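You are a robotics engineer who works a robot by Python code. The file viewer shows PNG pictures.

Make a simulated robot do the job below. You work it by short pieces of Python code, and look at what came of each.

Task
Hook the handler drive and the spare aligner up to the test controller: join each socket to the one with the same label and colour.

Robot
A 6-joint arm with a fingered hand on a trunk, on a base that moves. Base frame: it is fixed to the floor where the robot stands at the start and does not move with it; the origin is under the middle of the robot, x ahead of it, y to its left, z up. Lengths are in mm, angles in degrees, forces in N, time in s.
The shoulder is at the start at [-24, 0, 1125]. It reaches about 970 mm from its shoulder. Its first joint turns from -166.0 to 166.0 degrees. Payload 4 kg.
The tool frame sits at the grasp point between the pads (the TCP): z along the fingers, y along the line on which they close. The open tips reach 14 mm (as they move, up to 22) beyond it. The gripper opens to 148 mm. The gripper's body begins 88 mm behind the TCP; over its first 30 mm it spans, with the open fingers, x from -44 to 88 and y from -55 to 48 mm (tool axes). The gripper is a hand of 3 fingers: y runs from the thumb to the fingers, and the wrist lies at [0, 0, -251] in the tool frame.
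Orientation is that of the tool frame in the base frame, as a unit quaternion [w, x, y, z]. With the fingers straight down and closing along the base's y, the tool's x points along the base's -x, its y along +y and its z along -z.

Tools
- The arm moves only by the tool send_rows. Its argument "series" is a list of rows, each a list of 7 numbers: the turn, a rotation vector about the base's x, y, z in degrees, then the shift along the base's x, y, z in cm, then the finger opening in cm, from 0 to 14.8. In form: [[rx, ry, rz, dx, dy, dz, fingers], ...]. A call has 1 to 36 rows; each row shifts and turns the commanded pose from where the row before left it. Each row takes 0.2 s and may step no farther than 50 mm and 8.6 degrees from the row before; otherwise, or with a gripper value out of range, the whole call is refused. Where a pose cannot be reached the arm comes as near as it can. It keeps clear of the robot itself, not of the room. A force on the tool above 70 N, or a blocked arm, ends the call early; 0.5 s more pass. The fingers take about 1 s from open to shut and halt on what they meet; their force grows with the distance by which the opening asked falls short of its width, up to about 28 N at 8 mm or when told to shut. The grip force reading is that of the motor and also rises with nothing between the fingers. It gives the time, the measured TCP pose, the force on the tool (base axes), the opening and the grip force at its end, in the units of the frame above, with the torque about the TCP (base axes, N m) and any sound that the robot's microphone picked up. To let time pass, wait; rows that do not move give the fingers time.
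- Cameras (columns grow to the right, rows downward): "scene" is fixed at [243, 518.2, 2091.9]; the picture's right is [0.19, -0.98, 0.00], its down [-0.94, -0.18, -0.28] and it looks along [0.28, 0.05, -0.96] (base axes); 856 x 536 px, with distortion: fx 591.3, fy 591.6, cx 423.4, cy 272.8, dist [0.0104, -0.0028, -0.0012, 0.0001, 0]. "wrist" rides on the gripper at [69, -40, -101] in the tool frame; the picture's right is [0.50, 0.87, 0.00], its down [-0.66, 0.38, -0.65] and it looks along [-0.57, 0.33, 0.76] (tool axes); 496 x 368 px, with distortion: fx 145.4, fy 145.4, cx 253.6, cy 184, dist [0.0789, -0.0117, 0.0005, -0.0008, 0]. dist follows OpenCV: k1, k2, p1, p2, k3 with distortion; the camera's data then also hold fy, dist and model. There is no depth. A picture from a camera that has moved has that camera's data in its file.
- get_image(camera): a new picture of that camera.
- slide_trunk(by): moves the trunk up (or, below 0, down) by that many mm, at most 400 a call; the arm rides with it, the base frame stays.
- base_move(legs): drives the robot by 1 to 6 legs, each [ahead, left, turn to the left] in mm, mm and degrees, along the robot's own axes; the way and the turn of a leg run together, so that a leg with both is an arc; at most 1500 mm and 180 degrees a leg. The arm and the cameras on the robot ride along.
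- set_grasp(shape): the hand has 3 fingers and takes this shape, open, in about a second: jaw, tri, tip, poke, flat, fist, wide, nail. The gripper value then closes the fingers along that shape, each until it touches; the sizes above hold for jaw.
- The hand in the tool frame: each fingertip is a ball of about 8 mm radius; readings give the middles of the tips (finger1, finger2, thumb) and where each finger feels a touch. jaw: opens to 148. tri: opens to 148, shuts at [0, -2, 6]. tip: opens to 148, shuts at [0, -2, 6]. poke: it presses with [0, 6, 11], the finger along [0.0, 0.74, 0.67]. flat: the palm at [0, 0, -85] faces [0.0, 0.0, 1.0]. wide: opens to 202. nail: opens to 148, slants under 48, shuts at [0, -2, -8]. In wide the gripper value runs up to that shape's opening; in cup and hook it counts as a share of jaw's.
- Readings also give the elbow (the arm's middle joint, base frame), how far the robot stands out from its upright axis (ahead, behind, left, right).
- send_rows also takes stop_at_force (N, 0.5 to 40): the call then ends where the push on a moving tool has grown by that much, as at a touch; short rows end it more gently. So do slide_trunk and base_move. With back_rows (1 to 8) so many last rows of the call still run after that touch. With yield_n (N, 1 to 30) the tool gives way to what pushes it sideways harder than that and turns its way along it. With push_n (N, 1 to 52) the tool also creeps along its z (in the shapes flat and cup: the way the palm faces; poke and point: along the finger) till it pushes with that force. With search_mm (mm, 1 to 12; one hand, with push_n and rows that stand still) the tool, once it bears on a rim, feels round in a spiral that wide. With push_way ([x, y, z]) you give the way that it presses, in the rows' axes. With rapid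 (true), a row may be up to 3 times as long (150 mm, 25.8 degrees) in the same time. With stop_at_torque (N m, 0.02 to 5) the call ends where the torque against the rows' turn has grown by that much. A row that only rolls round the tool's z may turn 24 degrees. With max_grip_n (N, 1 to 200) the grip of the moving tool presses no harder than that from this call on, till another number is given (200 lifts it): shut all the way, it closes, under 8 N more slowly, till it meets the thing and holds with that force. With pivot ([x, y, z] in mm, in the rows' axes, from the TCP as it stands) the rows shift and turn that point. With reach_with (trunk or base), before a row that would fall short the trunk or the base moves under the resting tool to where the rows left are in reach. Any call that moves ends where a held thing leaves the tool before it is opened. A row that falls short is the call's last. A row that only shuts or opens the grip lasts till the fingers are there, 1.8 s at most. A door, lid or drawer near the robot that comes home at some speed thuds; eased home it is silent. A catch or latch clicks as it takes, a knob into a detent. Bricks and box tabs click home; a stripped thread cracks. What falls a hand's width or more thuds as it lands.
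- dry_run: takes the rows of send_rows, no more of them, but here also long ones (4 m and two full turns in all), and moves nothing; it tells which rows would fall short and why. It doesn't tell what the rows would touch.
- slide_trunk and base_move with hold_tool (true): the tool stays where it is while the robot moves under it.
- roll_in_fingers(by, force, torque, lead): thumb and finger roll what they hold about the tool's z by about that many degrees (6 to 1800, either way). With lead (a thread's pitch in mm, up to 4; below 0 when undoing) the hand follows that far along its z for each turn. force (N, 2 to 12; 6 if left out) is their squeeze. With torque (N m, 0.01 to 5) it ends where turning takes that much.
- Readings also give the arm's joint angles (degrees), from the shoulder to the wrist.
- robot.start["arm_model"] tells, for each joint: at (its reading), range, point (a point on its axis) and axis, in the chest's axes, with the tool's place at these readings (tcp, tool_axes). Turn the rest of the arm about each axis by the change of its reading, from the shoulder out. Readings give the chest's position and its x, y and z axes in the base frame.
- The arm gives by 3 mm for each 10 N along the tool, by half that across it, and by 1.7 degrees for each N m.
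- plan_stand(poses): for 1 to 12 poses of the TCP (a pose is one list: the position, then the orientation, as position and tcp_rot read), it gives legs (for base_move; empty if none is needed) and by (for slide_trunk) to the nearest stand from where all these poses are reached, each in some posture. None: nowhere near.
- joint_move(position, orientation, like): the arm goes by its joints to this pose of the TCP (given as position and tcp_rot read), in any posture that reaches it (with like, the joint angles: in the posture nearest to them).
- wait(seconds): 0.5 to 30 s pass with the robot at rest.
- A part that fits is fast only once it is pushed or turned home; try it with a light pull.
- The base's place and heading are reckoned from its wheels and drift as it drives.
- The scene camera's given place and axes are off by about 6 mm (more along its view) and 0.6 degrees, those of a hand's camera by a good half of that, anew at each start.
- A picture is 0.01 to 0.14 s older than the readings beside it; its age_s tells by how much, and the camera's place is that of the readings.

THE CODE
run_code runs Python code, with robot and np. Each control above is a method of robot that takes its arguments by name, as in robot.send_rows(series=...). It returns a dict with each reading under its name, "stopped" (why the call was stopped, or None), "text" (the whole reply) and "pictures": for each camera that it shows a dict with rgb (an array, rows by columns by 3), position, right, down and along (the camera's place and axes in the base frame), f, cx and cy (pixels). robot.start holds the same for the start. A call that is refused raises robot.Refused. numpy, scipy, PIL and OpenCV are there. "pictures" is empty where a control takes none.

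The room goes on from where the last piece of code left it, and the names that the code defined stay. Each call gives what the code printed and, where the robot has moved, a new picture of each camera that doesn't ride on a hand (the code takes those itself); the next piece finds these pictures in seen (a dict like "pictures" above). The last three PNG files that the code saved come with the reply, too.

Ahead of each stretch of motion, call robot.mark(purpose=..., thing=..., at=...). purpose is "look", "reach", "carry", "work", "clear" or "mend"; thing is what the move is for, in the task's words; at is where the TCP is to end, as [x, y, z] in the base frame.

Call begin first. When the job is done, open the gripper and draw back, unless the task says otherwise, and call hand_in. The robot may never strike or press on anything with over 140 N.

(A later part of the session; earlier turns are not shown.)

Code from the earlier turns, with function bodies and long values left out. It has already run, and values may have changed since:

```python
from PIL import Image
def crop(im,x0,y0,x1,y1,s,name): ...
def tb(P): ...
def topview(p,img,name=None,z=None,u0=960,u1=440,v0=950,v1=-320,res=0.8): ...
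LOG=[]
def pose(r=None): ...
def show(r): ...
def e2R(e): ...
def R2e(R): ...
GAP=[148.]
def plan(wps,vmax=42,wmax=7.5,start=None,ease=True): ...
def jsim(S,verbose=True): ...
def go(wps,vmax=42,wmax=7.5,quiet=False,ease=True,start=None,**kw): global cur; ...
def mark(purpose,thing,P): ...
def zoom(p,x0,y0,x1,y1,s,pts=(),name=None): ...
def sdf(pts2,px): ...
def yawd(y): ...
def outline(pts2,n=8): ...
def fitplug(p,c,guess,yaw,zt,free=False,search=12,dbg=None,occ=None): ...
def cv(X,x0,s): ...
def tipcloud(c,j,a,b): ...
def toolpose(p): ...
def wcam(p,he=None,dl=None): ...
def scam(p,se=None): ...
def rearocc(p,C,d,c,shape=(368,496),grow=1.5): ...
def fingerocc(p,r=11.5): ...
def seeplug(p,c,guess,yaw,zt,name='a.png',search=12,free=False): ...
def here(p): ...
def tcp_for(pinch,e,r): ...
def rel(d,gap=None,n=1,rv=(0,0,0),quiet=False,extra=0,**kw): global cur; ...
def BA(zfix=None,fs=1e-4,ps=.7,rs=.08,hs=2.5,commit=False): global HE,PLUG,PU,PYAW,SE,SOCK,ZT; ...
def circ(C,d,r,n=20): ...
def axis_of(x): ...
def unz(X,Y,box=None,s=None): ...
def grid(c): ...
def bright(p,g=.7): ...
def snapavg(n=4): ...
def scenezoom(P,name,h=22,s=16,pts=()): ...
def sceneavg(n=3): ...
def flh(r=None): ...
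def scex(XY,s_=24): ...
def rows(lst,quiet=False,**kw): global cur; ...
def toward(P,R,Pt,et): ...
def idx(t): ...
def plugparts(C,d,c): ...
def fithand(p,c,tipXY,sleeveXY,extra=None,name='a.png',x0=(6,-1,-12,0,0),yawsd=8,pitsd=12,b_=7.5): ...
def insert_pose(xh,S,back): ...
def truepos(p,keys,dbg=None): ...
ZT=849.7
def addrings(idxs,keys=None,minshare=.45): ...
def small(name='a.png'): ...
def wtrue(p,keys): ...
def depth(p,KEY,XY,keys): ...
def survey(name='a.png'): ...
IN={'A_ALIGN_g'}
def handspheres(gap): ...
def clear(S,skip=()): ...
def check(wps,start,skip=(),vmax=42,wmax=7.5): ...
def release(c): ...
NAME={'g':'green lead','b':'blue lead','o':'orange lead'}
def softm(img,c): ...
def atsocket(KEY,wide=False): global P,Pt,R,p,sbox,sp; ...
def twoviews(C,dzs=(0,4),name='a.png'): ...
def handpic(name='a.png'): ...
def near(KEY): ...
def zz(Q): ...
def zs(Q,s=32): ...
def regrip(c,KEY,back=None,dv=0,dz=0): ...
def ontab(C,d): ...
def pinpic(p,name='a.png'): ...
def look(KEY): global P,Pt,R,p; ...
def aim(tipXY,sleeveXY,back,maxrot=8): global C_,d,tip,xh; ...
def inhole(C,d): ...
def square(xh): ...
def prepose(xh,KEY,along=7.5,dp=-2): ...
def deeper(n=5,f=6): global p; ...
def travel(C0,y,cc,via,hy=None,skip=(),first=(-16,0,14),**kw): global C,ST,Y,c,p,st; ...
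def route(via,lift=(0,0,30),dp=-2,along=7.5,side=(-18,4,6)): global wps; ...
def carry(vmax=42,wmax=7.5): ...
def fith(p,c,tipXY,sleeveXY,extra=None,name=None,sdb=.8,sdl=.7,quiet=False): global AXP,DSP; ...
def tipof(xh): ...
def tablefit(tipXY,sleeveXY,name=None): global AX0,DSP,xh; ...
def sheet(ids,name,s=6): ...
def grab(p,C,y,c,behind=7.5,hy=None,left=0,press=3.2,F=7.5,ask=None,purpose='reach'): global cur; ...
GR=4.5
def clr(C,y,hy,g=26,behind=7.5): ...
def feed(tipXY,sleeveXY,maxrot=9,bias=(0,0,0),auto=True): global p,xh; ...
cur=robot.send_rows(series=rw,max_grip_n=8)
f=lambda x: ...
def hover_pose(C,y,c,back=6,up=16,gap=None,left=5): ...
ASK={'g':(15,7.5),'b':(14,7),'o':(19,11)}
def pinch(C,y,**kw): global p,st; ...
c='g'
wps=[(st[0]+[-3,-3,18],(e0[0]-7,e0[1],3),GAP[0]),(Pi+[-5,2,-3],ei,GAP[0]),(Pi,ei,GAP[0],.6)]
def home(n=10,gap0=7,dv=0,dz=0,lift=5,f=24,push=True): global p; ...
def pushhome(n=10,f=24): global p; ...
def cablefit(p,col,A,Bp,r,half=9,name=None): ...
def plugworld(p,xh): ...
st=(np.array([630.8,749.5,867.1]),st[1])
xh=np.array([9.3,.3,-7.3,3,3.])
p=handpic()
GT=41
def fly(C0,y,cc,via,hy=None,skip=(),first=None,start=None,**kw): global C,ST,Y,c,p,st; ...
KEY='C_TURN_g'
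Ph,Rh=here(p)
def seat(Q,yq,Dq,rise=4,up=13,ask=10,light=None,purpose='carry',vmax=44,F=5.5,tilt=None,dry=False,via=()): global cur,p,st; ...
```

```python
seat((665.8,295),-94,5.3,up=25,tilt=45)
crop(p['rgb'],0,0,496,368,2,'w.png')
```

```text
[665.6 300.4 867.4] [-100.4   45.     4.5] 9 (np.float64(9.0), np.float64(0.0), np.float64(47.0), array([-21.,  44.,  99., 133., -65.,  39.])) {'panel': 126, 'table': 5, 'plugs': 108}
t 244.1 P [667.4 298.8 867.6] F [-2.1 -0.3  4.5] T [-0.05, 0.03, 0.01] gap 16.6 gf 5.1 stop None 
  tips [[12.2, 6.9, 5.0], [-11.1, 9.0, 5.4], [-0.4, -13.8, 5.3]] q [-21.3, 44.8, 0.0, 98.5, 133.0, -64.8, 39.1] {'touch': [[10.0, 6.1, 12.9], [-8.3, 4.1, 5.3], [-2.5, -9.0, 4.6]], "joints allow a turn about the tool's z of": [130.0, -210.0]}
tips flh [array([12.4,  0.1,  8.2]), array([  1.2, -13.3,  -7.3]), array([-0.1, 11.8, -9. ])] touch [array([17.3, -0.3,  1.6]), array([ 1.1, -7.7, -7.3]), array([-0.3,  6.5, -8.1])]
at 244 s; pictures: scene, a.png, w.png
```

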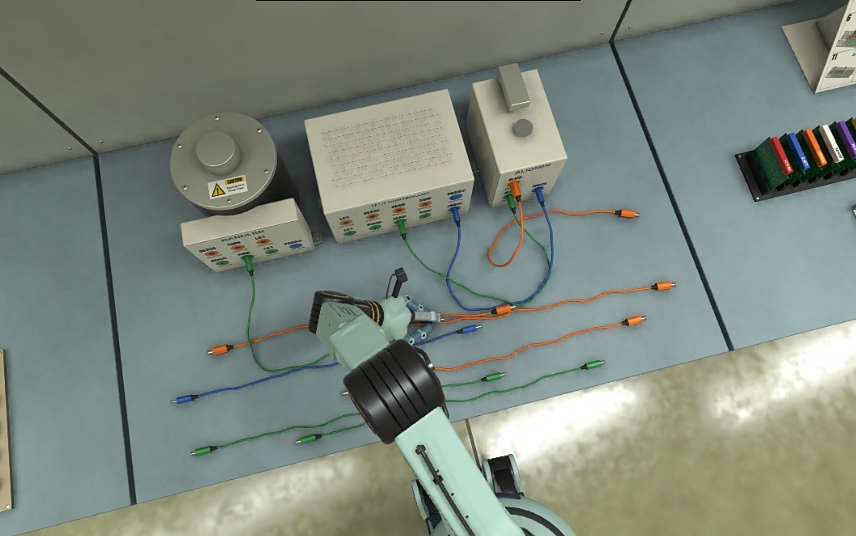

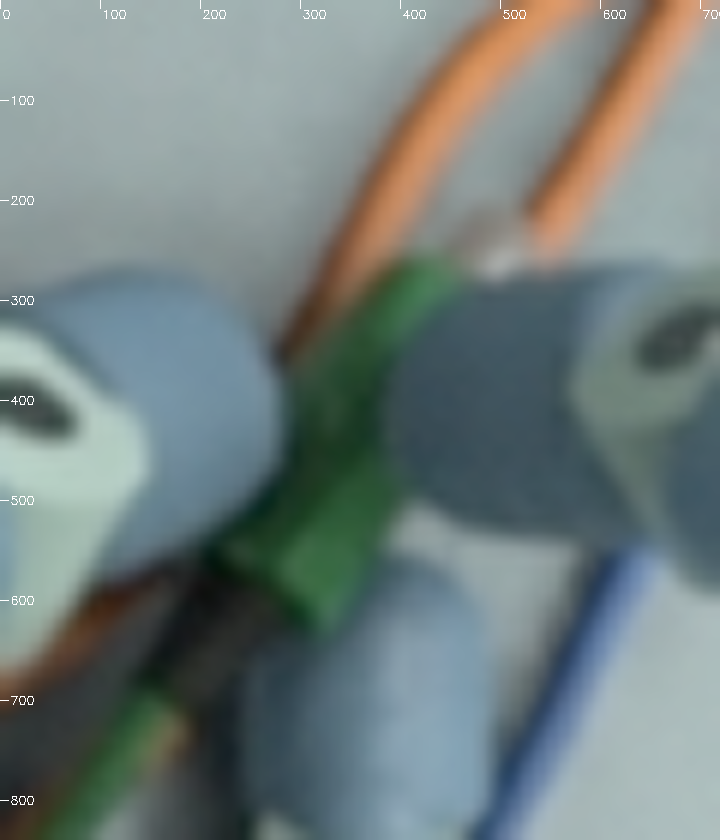

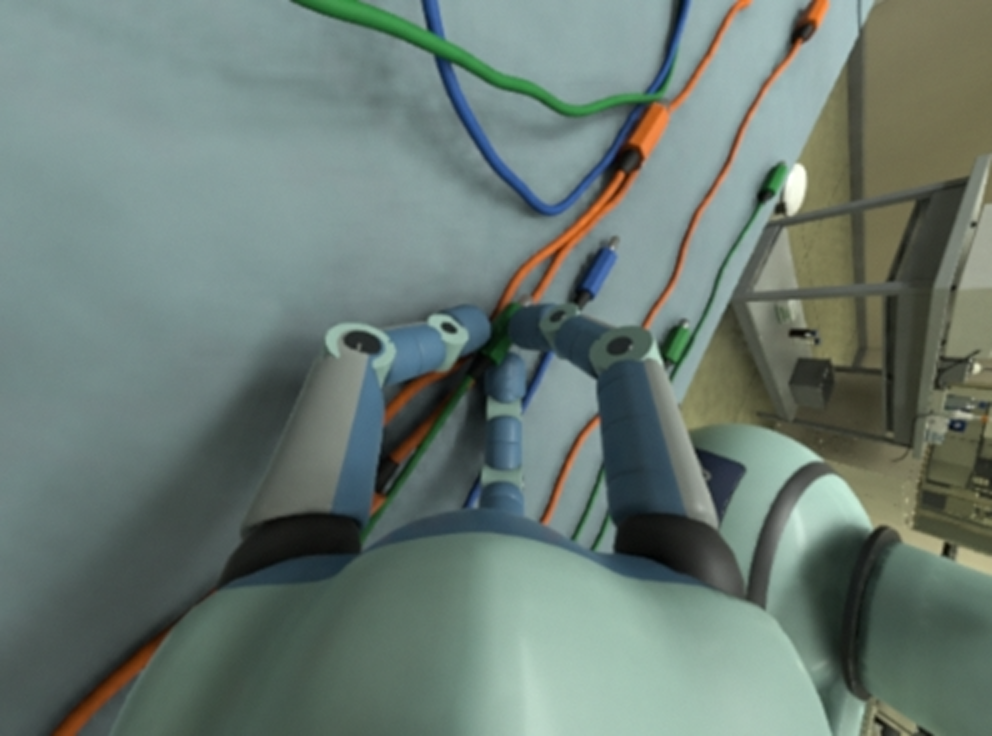

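```python
AX0=np.array([-.7,-7.8]);xh=fith(p,c,(490,245),(160,700),name='b.png',sdb=1.2);print(plugworld(p,xh),here(p)[0])
xh=np.array([8.5,-.3,-8.6,3,-3.]);DSP=0;GAP[0]=9.5
route([(715,290,925,-62,55),(780,262,930,-22,58)],lift=(4,0,32),dp=0,side=(-18,3,8))
```

```text
centre [ 9.1 -0.2 -7. ] yaw,pitch [3.8 4. ] dSP 0.0 nose [31.7  1.3 -5.5] axis at pinch [-0.8 -7.7] from rear 6.2 res [-0.   0.  -0.  -0.1 -0.1  0.1  0.4  0.3  0.1]
(array([666.4, 290.9, 860.6]), array([-0.1, -1. , -0.1])) [667.5 298.9 868.8]
[845.2 255.4 911.9] [-3. 56.  0.]
19 rows; joint step,err,min q5,q 14.0 0.0 37.0 [  2.  37. 117.   1. -37.  60.] {'panel': 17, 'table': 11, 'plugs': 7}
at 244 s; pictures: b.png
```

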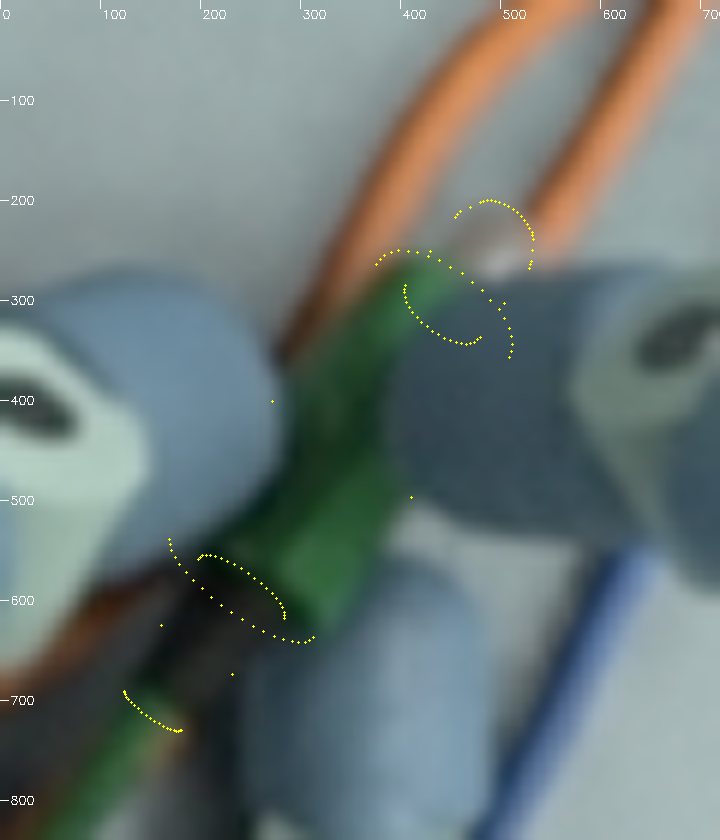

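```python
xh=np.array([9.8,-.3,-8.8,3,-5.]);DSP=0;GAP[0]=9.5
route([(715,290,925,-62,55),(780,262,930,-22,58)],lift=(4,0,32),dp=0,side=(-18,3,8),along=9)
mark('carry',NAME[c],wps[-1][0]);go(wps,42,8.2,start=st,max_grip_n=8);flh();look(KEY)
```

```text
[842.4 256.1 912.5] [-3. 58.  0.]
19 rows; joint step,err,min q5,q 14.0 0.0 41.0 [  2.  37. 118.   1. -41.  60.] {'panel': 21, 'table': 11, 'plugs': 8}
t 248.5 P [845.6 254.9 911.4] F [-0.4 -0.8  0. ] T [0.03, 0.03, -0.02] gap 14.9 gf 5.3 stop None 
  tips [[8.3, 4.4, 2.6], [-9.6, 8.6, 5.7], [-0.4, -13.8, 5.3]] q [2.2, 37.4, 0.0, 117.6, 1.2, -40.2, 60.1] {'touch': [[2.5, 2.0, 5.7], [-7.8, 3.9, 5.0], [-2.6, -9.0, 4.7]], "joints allow a turn about the tool's z of": [110.0, -230.0]}
tips flh [array([7.7, 0.3, 5.9]), array([  2.1, -12.2,  -6.6]), array([-0.1, 11.8, -9. ])] touch [array([ 6.5, -0.5, -0.9]), array([ 1.1, -7.3, -6.8]), array([-0.3,  6.5, -8.2])]
true [845.5 254.5 910.8] [ 0.5 -0.1 -0. ] ['C_TURN_g', 'C_TURN_o'] [ 0.1 -0.1 -0.   0. ]
at 248 s; pictures: scene, a.png
```

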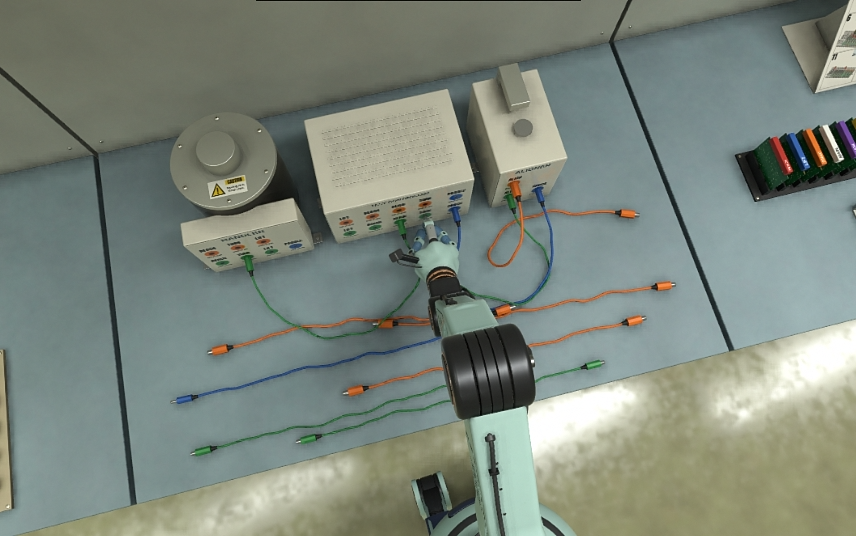

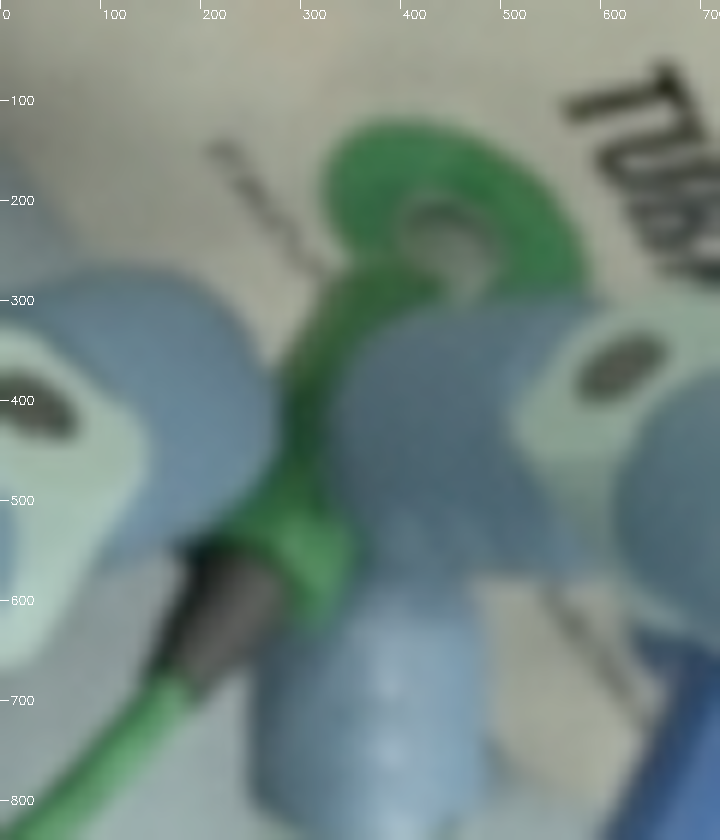

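```python
AX0=np.array([-.3,-8.6]);feed((447,262),(177,684))
```

```text
centre [ 9.9 -0.6 -9.5] yaw,pitch [ 0.3 -6.7] dSP -0.0 nose [ 32.4  -0.5 -12.2] axis at pinch [-0.6 -8.4] from rear 5.4 res [-0.  -0.1 -0.1 -0.1 -0.4  0.3  0.  -0.5 -0. ]
tip-S [-2.6  0.9  2.3] dir [1.0, -0.05, -0.04] move [ 0.8  0.4 -0.5] [ 0. -0.  0.]
t 249.7 P [849.  253.8 909. ] F [-2.   0.2 -0.2] T [-0.0, -0.01, 0.03] gap 15.0 gf 5.6 stop None 
  tips [[8.3, 4.4, 2.6], [-11.0, 9.1, 5.0], [-0.4, -13.8, 5.3]] q [2.4, 38.0, 0.0, 116.7, 1.0, -40.0, 60.2] {'touch': [[2.4, 2.7, 7.4], [-7.5, 3.8, 5.1], [-3.0, -9.3, 4.6]], "joints allow a turn about the tool's z of": [110.0, -230.0]}
tips flh [array([7.7, 0.3, 5.9]), array([  1. , -13.4,  -7. ]), array([-0.1, 11.8, -9. ])] touch [array([ 8. , -1.1, -1.7]), array([ 1.3, -7. , -6.7]), array([-0.7,  6.6, -8.6])]
at 250 s; pictures: scene, a.png
```

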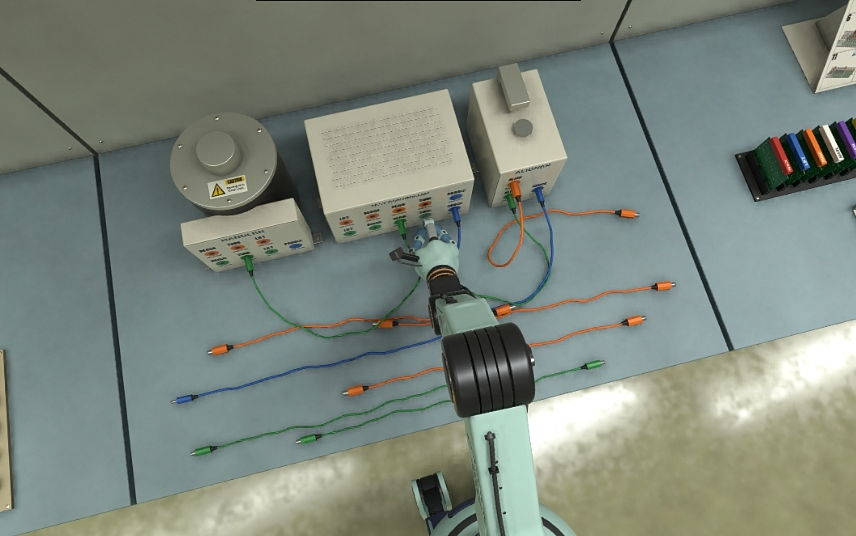

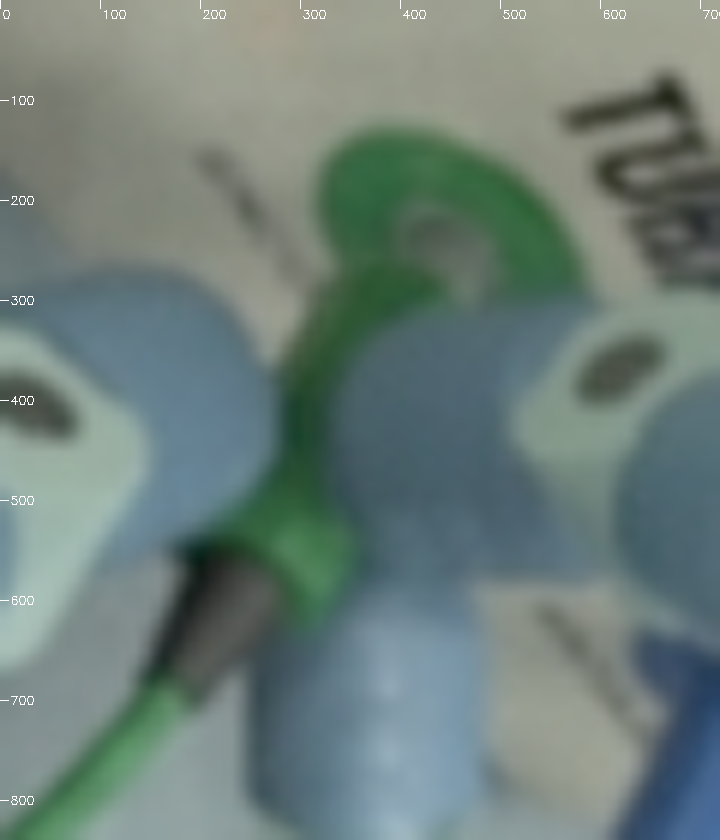

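```python
print(depth(p,KEY,(174,686),[KEY,'C_TURN_o']))
rows([([2,0,0],GAP[0])]*4,max_grip_n=12);p=handpic('b.png')
F=tb(cur['contact_force'])
if cur.get('heard')!='snap' and not cur['stopped'] and F[0]>-10.5:
    rows([([2,0,-.3],6)]*4,max_grip_n=16);p=handpic()
print(cur.get('heard'))
```

```text
(np.float64(7.8), array([ 0.6, -0.4]))
t 250.9 P [854.6 254.8 910.6] F [-7.3 -0.3  1. ] T [0.01, -0.03, 0.02] gap 15.0 gf 12.1 stop None 
  tips [[5.8, 4.4, 2.8], [-11.1, 7.2, 4.4], [-0.4, -13.8, 5.3]] q [2.3, 38.1, 0.0, 115.7, 1.2, -39.0, 60.1] {'touch': [[2.0, 4.0, 10.4], [-8.4, 3.6, 4.9], [-1.7, -8.3, 5.0]], "joints allow a turn about the tool's z of": [110.0, -230.0]}
tips flh [array([ 6.6, -0.9,  4.1]), array([ -0.1, -11.8,  -7.5]), array([-0.1, 11.8, -9. ])] touch [array([10.6, -2.5, -3.3]), array([ 0.6, -7.3, -7.3]), array([ 0.6,  6.3, -7.5])]
t 252.2 P [859.8 254.4 910.9] F [-11.7  -1.1   3.1] T [0.0, -0.02, -0.02] gap 15.6 gf 16.3 stop None 
  tips [[5.4, 3.1, 1.7], [-11.1, 7.2, 4.4], [-0.5, -12.8, 4.3]] q [2.3, 38.7, 0.0, 114.2, 1.2, -38.1, 60.1] {'touch': [[2.3, 2.6, 10.0], [-8.1, 3.6, 3.8], [-2.3, -9.2, 5.1]], "joints allow a turn about the tool's z of": [110.0, -230.0], 'heard': 'snap'}
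tips flh [array([5.1, 0. , 3.9]), array([ -0.1, -11.8,  -7.5]), array([-0.7, 10.8, -8. ])] touch [array([10. , -1.1, -3.4]), array([-0.1, -7.2, -6.5]), array([ 0.1,  6.8, -8.3])]
snap
at 252 s; pictures: scene, b.png, a.png
```

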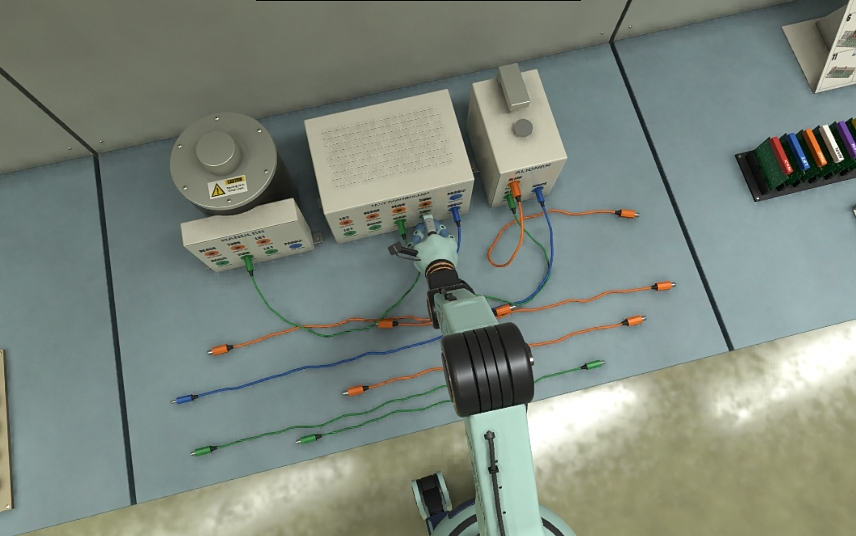

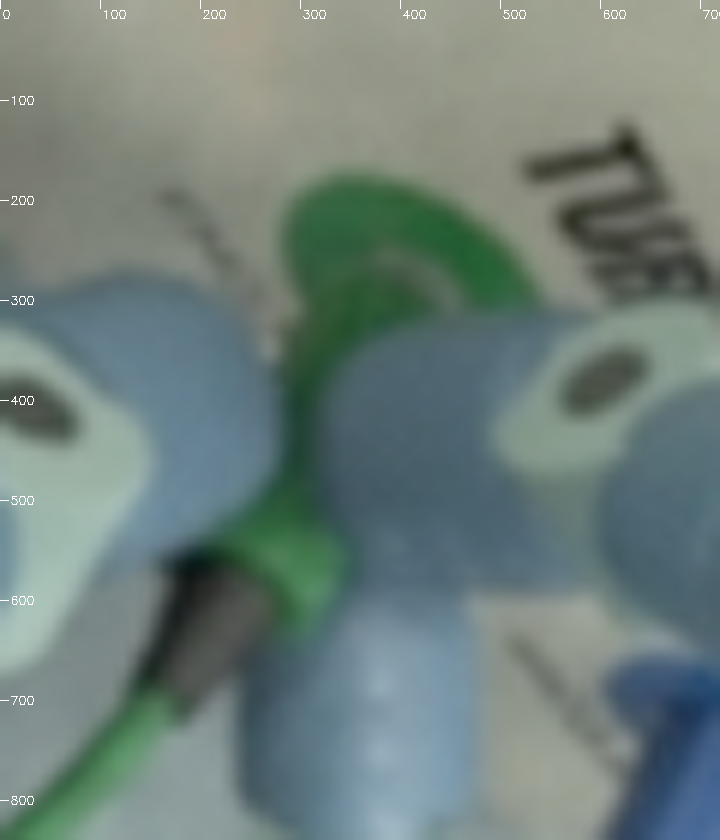

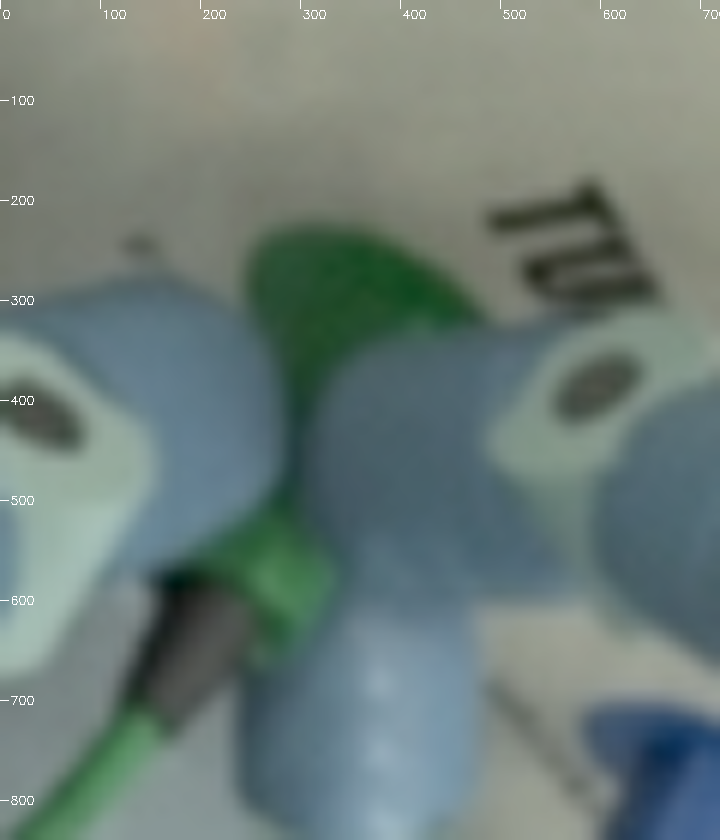

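```python
IN.add(KEY);print(depth(p,KEY,(148,722),[KEY,'C_TURN_o']))
GT=43
travel((653.5,136),-90,'o',[(765,235,962,-30,56),(690,180,940,-72,50)],first=(-18,0,16),gap=31)
w=wcam(p);o=topview(w,w['rgb'],'a.png',z=ZT+4,u0=760,u1=570,v0=260,v1=20,res=.25)
```

```text
(np.float64(-0.1), array([ 0.2, -0.1]))
16 rows; joint step,err,min q5,q 15.0 0.0 33.0 [ -4.  34. 116. 111. -48.  37.] {'panel': 9, 'table': 17, 'plugs': 5}
t 256.7 P [655.9 145.  888.5] F [-0.2 -0.7  0.4] T [0.02, 0.0, -0.01] gap 30.3 gf 0.0 stop None 
  tips [[19.7, 10.2, 5.5], [-20.3, 11.3, 6.0], [-0.4, -23.3, 5.7]] q [-4.3, 34.4, 0.0, 116.7, 110.5, -47.9, 37.1] {"joints allow a turn about the tool's z of": [130.0, -210.0]}
plug [652.4 139.8 858.2] -87.4 [] 0.099
at 257 s; pictures: scene, b.png, w.png, a.png
```

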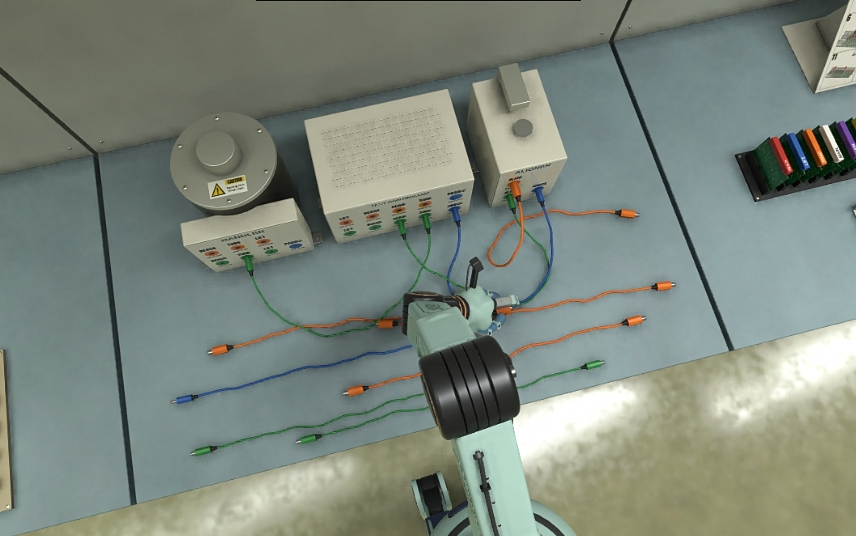

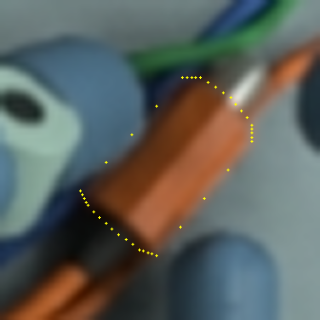

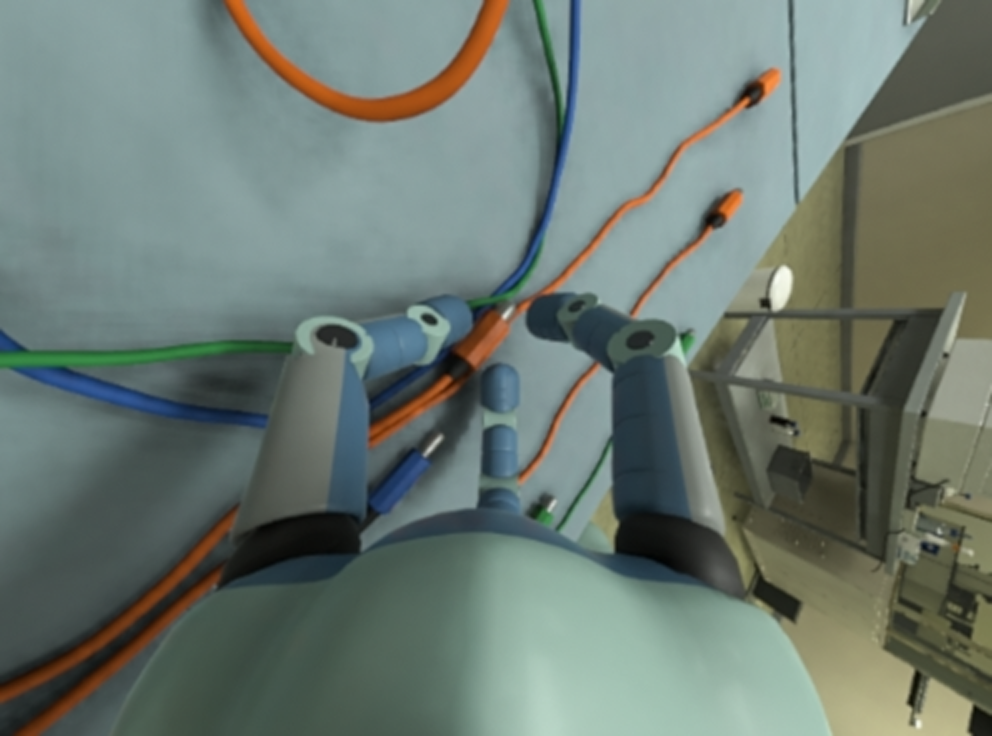

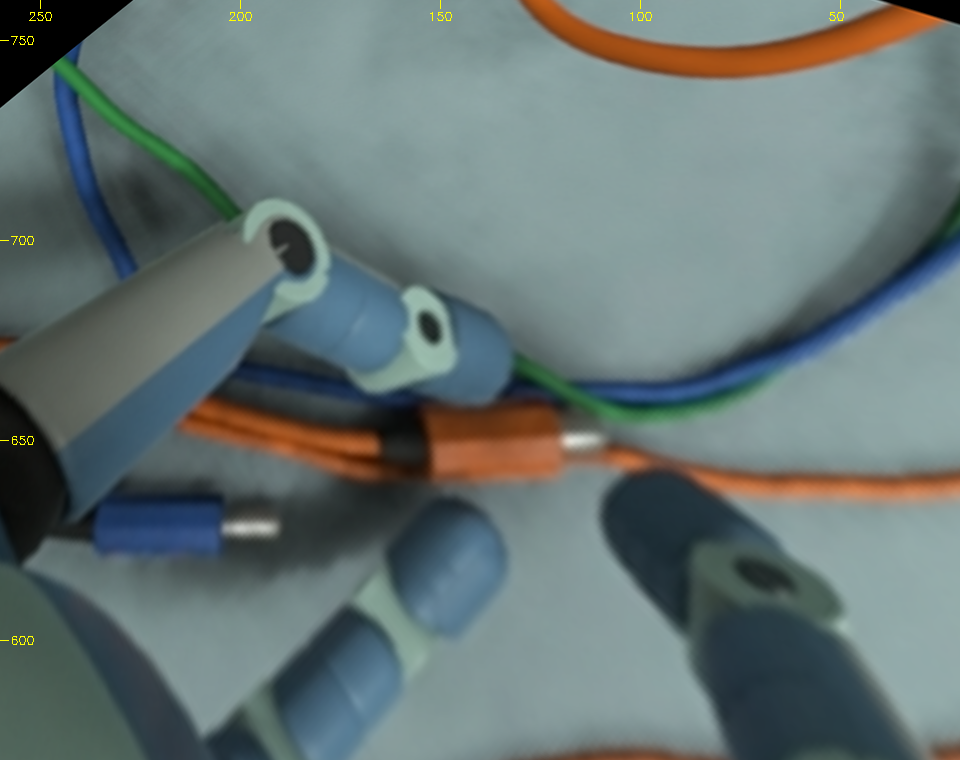

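```python
KEY='C_TURN_o';GAP[0]=28
pinch(np.array([652.6,137.3,858.2]),-89,ask=19,press=2.5,F=7)
```

```text
t 258.2 P [650.5 144.8 868.2] F [-0.9  1.2  3.6] T [-0.02, -0.0, -0.03] gap 21.9 gf 6.6 stop None 
  tips [[11.5, 6.4, 4.5], [-13.6, 9.6, 5.3], [0.0, -16.0, 5.0]] q [-4.1, 36.7, 0.0, 117.4, 107.0, -46.2, 40.8] {'touch': [[9.4, 8.6, 13.3], [-10.8, 4.4, 4.9], [-2.8, -10.2, 5.2]], "joints allow a turn about the tool's z of": [130.0, -210.0]}
tips flh [array([11.5,  0.2,  7.8]), array([  0. , -15.1,  -8.8]), array([-0.8, 13.9, -9.4])] touch [array([18.1, -2.7,  1.9]), array([-0.4, -9.2, -8.7]), array([-0.4,  7.4, -9.1])]
at 258 s; pictures: scene, a.png
```

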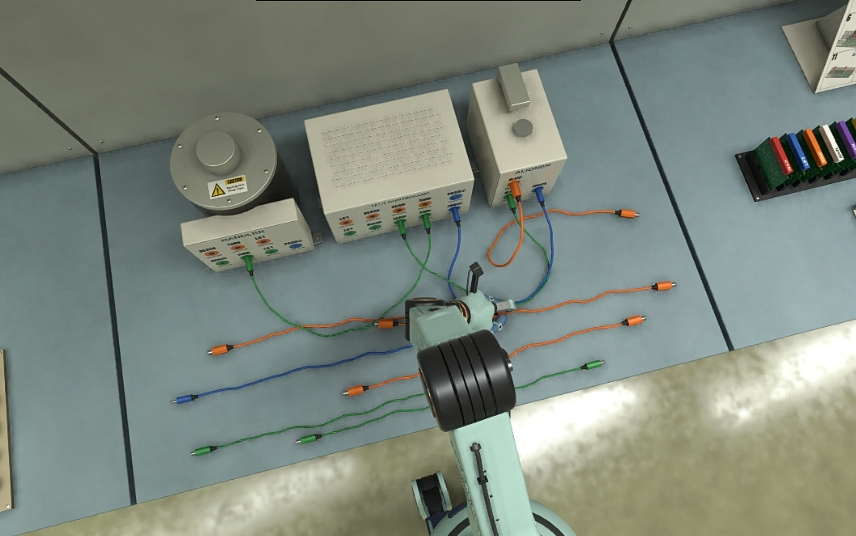

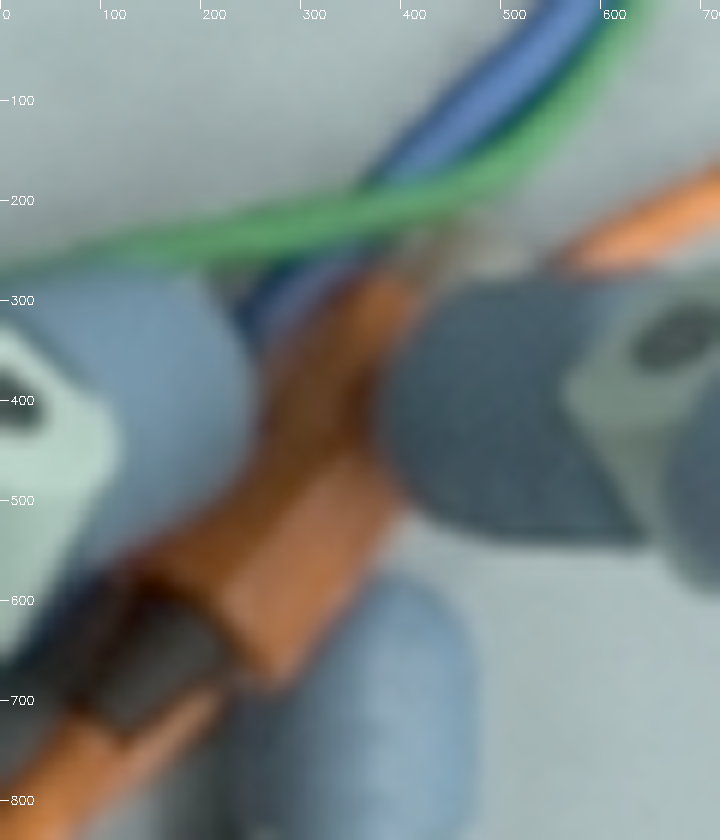

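```python
tablefit((462,262),(92,722),'b.png');print(plugworld(p,xh),here(p)[0],st[0],AXP)
```

```text
centre [ 5.4  0.6 -9.4] yaw,pitch [4.5 9.5] dSP -0.1 nose [28.2  2.4 -5.6] axis at pinch [  0.2 -10.3] from rear 9.9 res [ 0.1  0.   0.   0.   0.3  0.1  0.4  0.7 -0.1 -0.1 -0.1]
(array([652.4, 140.4, 857.3]), array([ 0.1, -1. , -0. ])) [650.9 144.  868.1] [651.7 142.5 866.2] [  0.2 -10.3]
at 258 s; pictures: b.png
```

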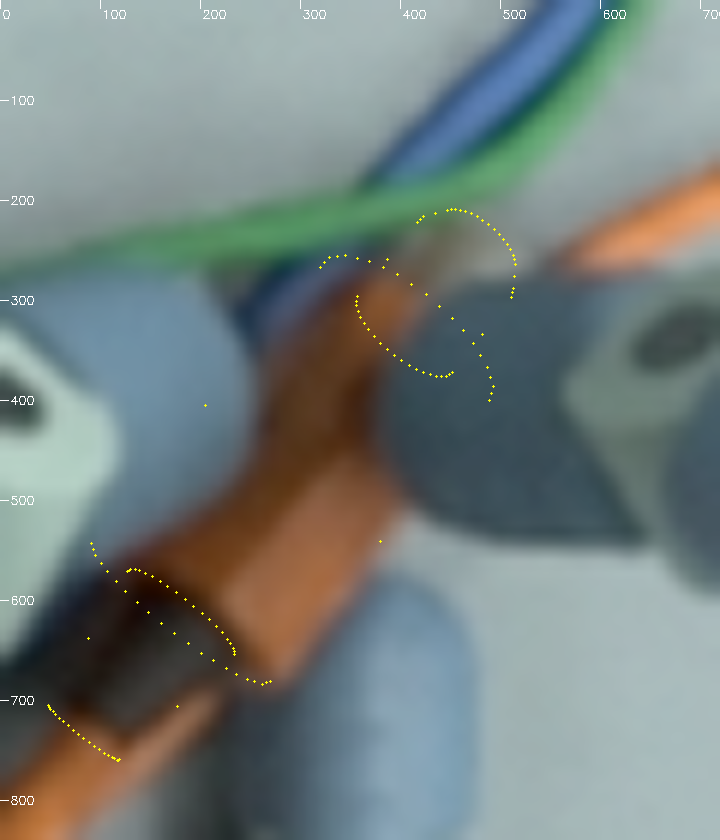

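```python
xh=np.array([6.5,0,-10.8,3,-3.]);DSP=0;GAP[0]=12.5
j,cl=route([(695,195,960,-62,53),(775,238,990,-22,57)],lift=(-4,3,34),dp=0,side=(-18,2,7),along=9)
if j[0]<26 and cl['panel']>4:
    mark('carry',NAME[c],wps[-1][0]);go(wps,42,8.2,start=st,max_grip_n=9);flh();look(KEY)
```

```text
[845.1 255.6 980.1] [-3. 56.  0.]
17 rows; joint step,err,min q5,q 15.0 0.0 29.0 [  2.  27. 118.   1. -29.  60.] {'panel': 17, 'table': 8, 'plugs': 56}
t 262.3 P [843.7 257.3 982.5] F [ 0.2 -0.5 -0.2] T [-0.01, -0.02, 0.0] gap 18.6 gf 6.1 stop None 
  tips [[7.6, 5.2, 3.4], [-12.9, 10.5, 5.0], [0.0, -16.0, 5.0]] q [2.4, 26.8, 0.0, 118.6, 0.6, -28.9, 60.2] {'touch': [[2.7, 3.5, 7.7], [-10.3, 4.6, 4.8], [-3.1, -10.4, 4.4]], "joints allow a turn about the tool's z of": [110.0, -230.0]}
tips flh [array([ 8.2, -0.7,  5.3]), array([  0.4, -15.5,  -7.7]), array([-0.8, 13.9, -9.4])] touch [array([ 8.6, -1.7, -1.4]), array([-0.2, -9.1, -8.2]), array([-1.2,  7.5, -8.9])]
true [843.  255.3 981.8] [-0.3 -1.3  0. ] ['C_TURN_o', 'C_ALIGN_o'] [ 0.3 -0.2 -0.1  0.1]
at 262 s; pictures: scene, a.png
```

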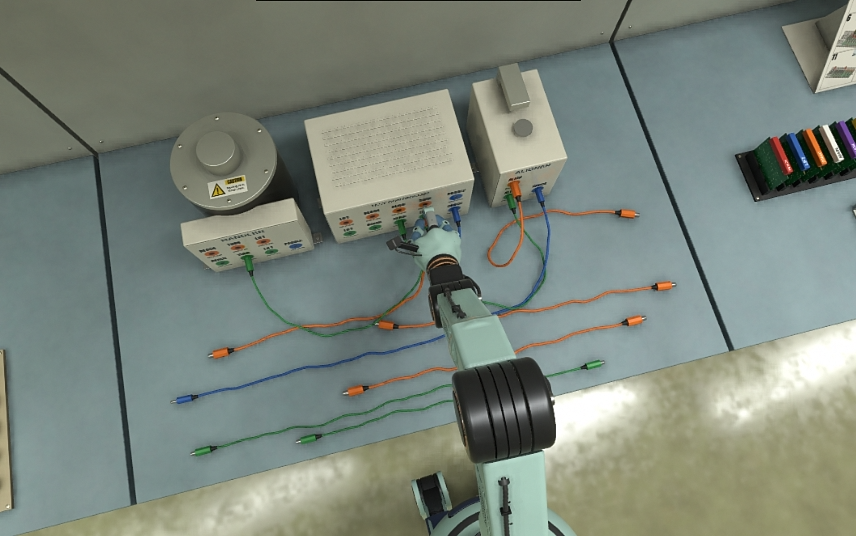

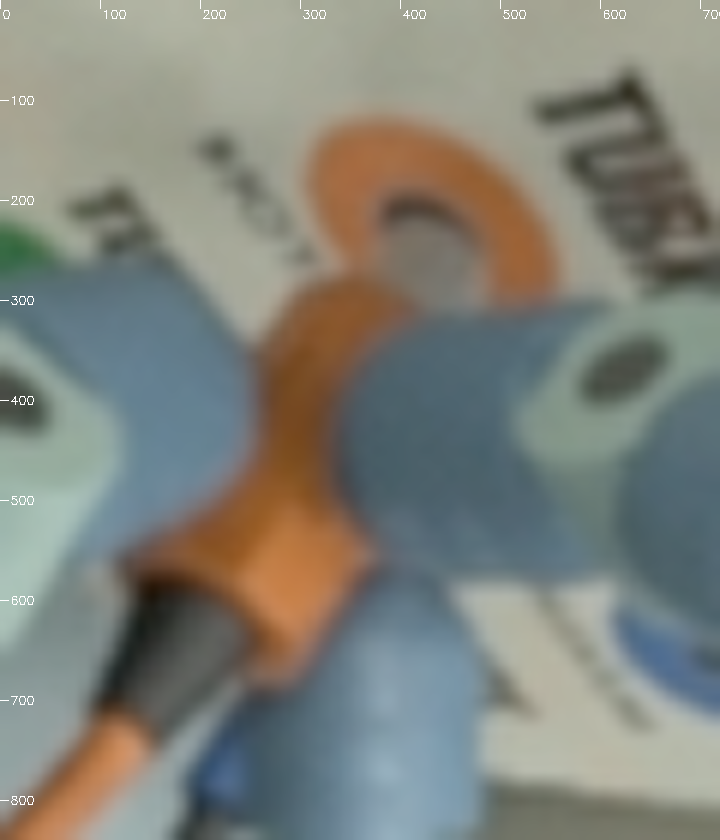

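```python
AX0=np.array([-.6,-11]);feed((430,277),(128,728))
```

```text
centre [  6.2  -0.7 -10.9] yaw,pitch [ 2.6 -1.8] dSP 0.0 nose [ 29.5   0.3 -11.6] axis at pinch [ -1.  -10.7] from rear 9.1 res [-0.1 -0.1 -0.1 -0.1 -0.5  0.3  0.3 -0.1  0. ]
tip-S [-7.8  3.   8.1] dir [1.0, -0.0, 0.02] move [ 6.1 -1.7 -6.3] [-0.  0.  0.]
t 263.7 P [853.3 255.1 973.5] F [-3.3 -0.2  0.2] T [0.0, 0.03, -0.01] gap 19.2 gf 8.9 stop None 
  tips [[6.9, 4.4, 1.9], [-12.9, 8.9, 4.8], [0.0, -16.0, 5.0]] q [2.5, 28.7, 0.0, 116.5, 0.4, -28.8, 60.4] {'touch': [[2.8, 5.1, 10.0], [-10.0, 3.0, 5.6], [-2.2, -10.8, 4.8]], "joints allow a turn about the tool's z of": [110.0, -230.0]}
tips flh [array([ 6.4, -0.4,  5.4]), array([ -0.2, -14.2,  -8.3]), array([-0.8, 13.9, -9.4])] touch [array([11., -3., -2.]), array([ 0.2, -7.6, -9.1]), array([-0.6,  8.3, -8.7])]
at 264 s; pictures: scene, a.png
```

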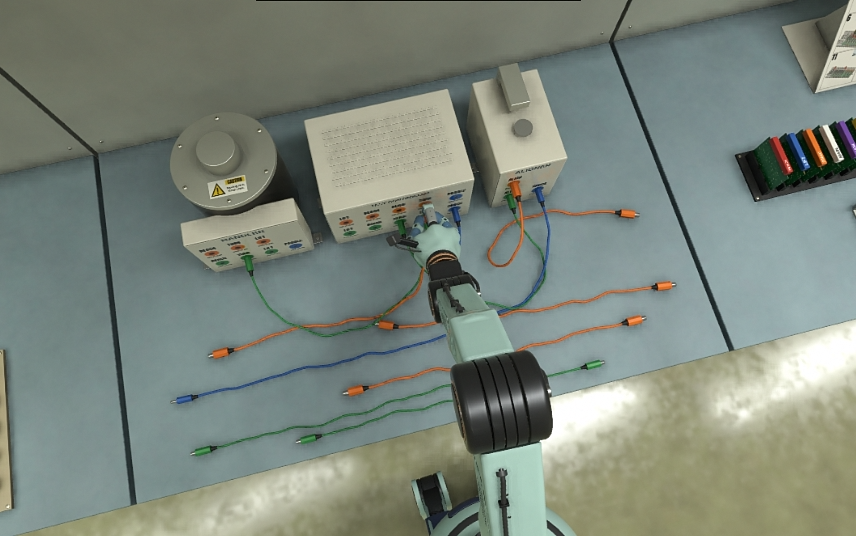

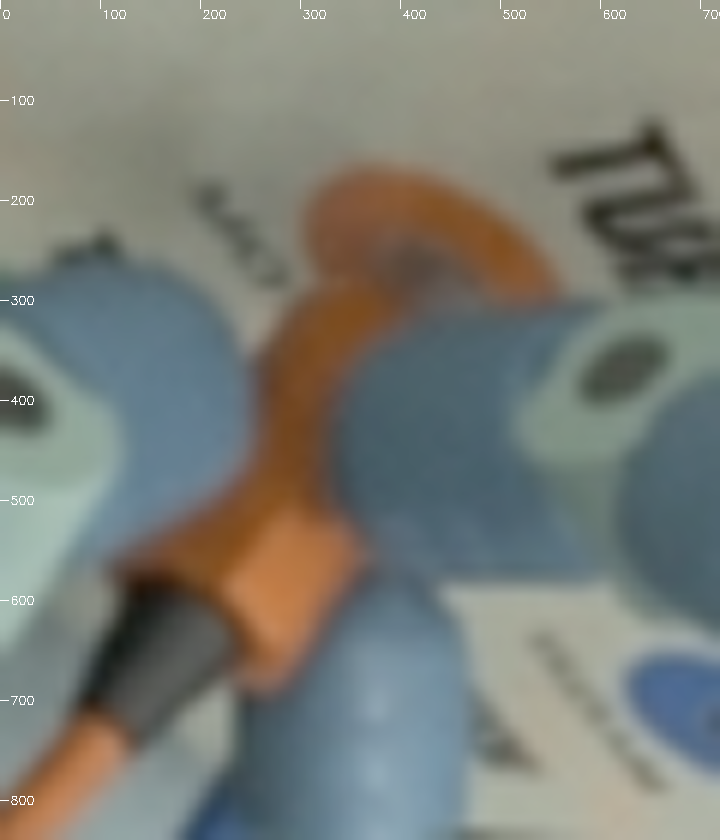

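```python
def pushin(sleeveXY=None,n1=4,n2=4,F1=12,F2=16,d=(0,0,0)):
    global p
    if sleeveXY: print('depth',depth(p,KEY,sleeveXY,sorted(near(KEY),key=lambda k:np.linalg.norm(SOCK[k]-SOCK[KEY]))[:2]))
    g=GAP[0];rows([(np.array([2,0,0])+np.array(d)/n1,g)]*n1,max_grip_n=F1);p=handpic('b.png');F=tb(cur['contact_force'])
    if cur.get('heard')!='snap' and not cur['stopped'] and F[0]>-10.5 and abs(F[2])<3.5 and n2:
        rows([([2,0,-.3],g-3.5)]*n2,max_grip_n=F2);p=handpic()
    ok=cur.get('heard')=='snap'
    if ok: IN.add(KEY)
    print('HOME' if ok else 'NO SNAP',KEY,len(IN));return ok
pushin((110,730))
```

```text
depth (np.float64(9.3), array([ 2.3, -1.5]))
t 264.8 P [858.4 253.5 974.7] F [-9.3  1.3  3.1] T [-0.0, 0.01, 0.02] gap 19.2 gf 11.8 stop None 
  tips [[6.0, 4.1, 0.7], [-12.9, 8.9, 4.8], [-0.2, -15.8, 5.2]] q [2.6, 29.3, 0.0, 115.2, 0.2, -28.1, 60.4] {'touch': [[3.0, 4.5, 9.4], [-9.8, 3.4, 4.8], [-3.0, -10.3, 4.9]], "joints allow a turn about the tool's z of": [110.0, -230.0]}
tips flh [array([ 4.9, -0.6,  5.4]), array([ -0.2, -14.2,  -8.3]), array([-0.7, 13.6, -9.6])] touch [array([10.4, -2.4, -1.8]), array([-0.3, -7.8, -8.3]), array([-0.7,  7.4, -9.1])]
t 265.9 P [863.5 253.6 976. ] F [-13.8   0.4   5.1] T [0.03, 0.04, 0.07] gap 20.3 gf 15.7 stop None 
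  tips [[6.0, 4.1, 0.7], [-12.6, 8.5, 3.9], [0.2, -14.5, 4.4]] q [2.7, 29.9, 0.0, 114.0, 0.0, -27.4, 60.6] {'touch': [[2.5, 4.3, 9.5], [-9.0, 4.4, 4.1], [-2.0, -10.4, 3.5]], "joints allow a turn about the tool's z of": [110.0, -230.0], 'heard': 'snap'}
tips flh [array([ 4.9, -0.6,  5.4]), array([ -0.9, -13.7,  -7.7]), array([-0.7, 12.7, -8.3])] touch [array([10.2, -2.5, -2.3]), array([-0.1, -8.3, -6.9]), array([-1.4,  8. , -7.6])]
HOME C_TURN_o 8
at 266 s; pictures: scene, b.png, a.png
```

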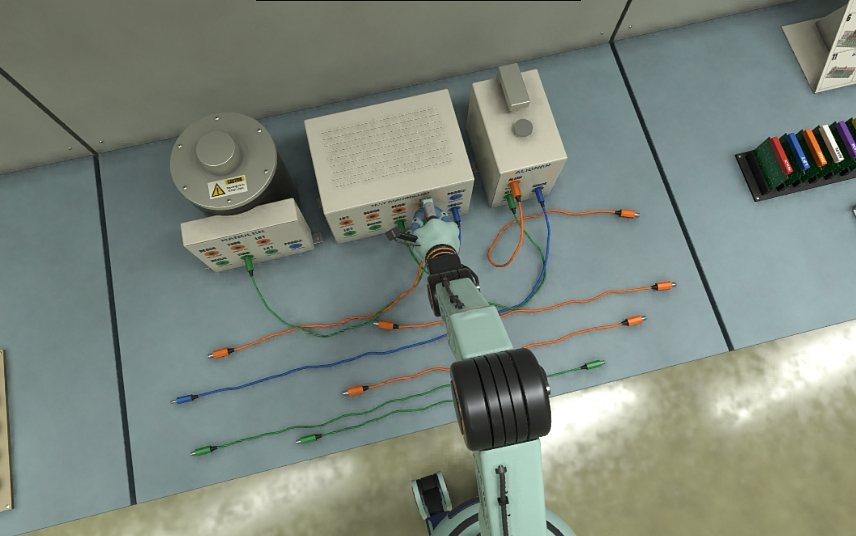

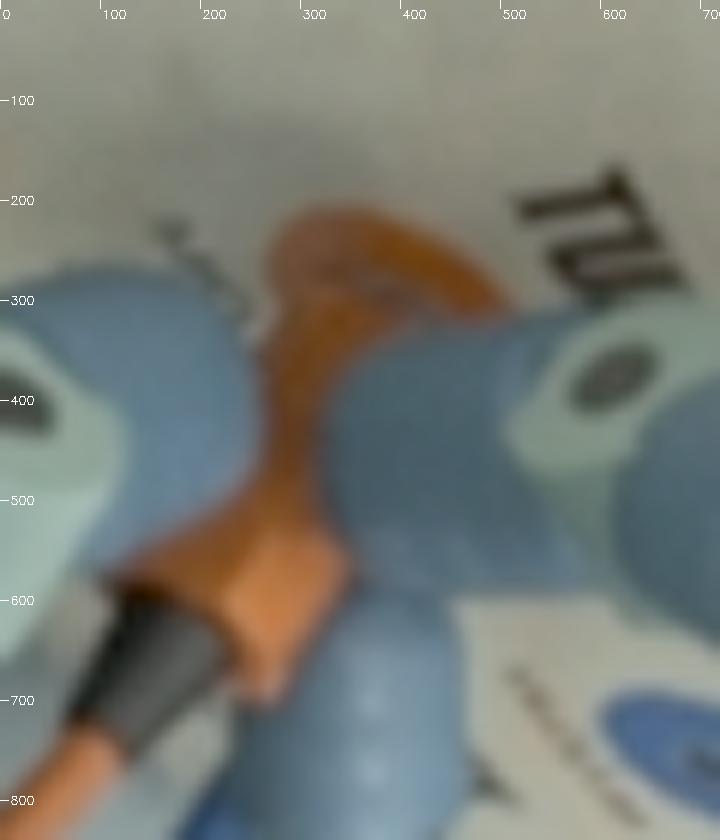

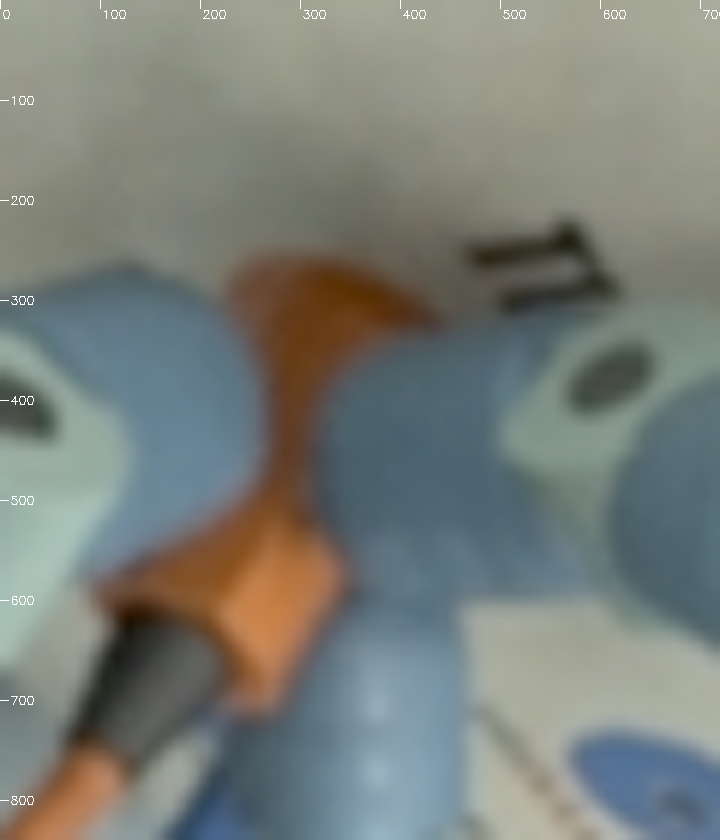

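```python
print(depth(p,KEY,(100,760),['C_ALIGN_o','C_PADDLE_b']))
s=sceneavg();sc=scam(s)
box=(470,170,650,320);Image.fromarray(grid(zoom(bright(sc),*box,6))).save('a.png')
crop(p['rgb'],0,0,496,368,2,'w.png')
for i in range(len(LOG)-16,len(LOG)): print(i,LOG[i]['state']['time'],pose(LOG[i]['state'])[0])
```

```text
(np.float64(0.5), array([ 0.4, -0.3]))
127 232.1 [848.4 636.6 907.5]
128 233.3 [852.3 638.6 909.4]
129 235.0 [865.6 638.6 911.8]
130 240.3 [591.6 177.1 889.1]
131 241.8 [590.6 171.5 867. ]
132 244.1 [667.4 298.8 867.6]
133 248.5 [845.6 254.9 911.4]
134 249.7 [849.  253.8 909. ]
135 250.9 [854.6 254.8 910.6]
136 252.2 [859.8 254.4 910.9]
137 256.7 [655.9 145.  888.5]
138 258.2 [650.5 144.8 868.2]
139 262.3 [843.7 257.3 982.5]
140 263.7 [853.3 255.1 973.5]
141 264.8 [858.4 253.5 974.7]
142 265.9 [863.5 253.6 976. ]
at 266 s; pictures: a.png, w.png
```

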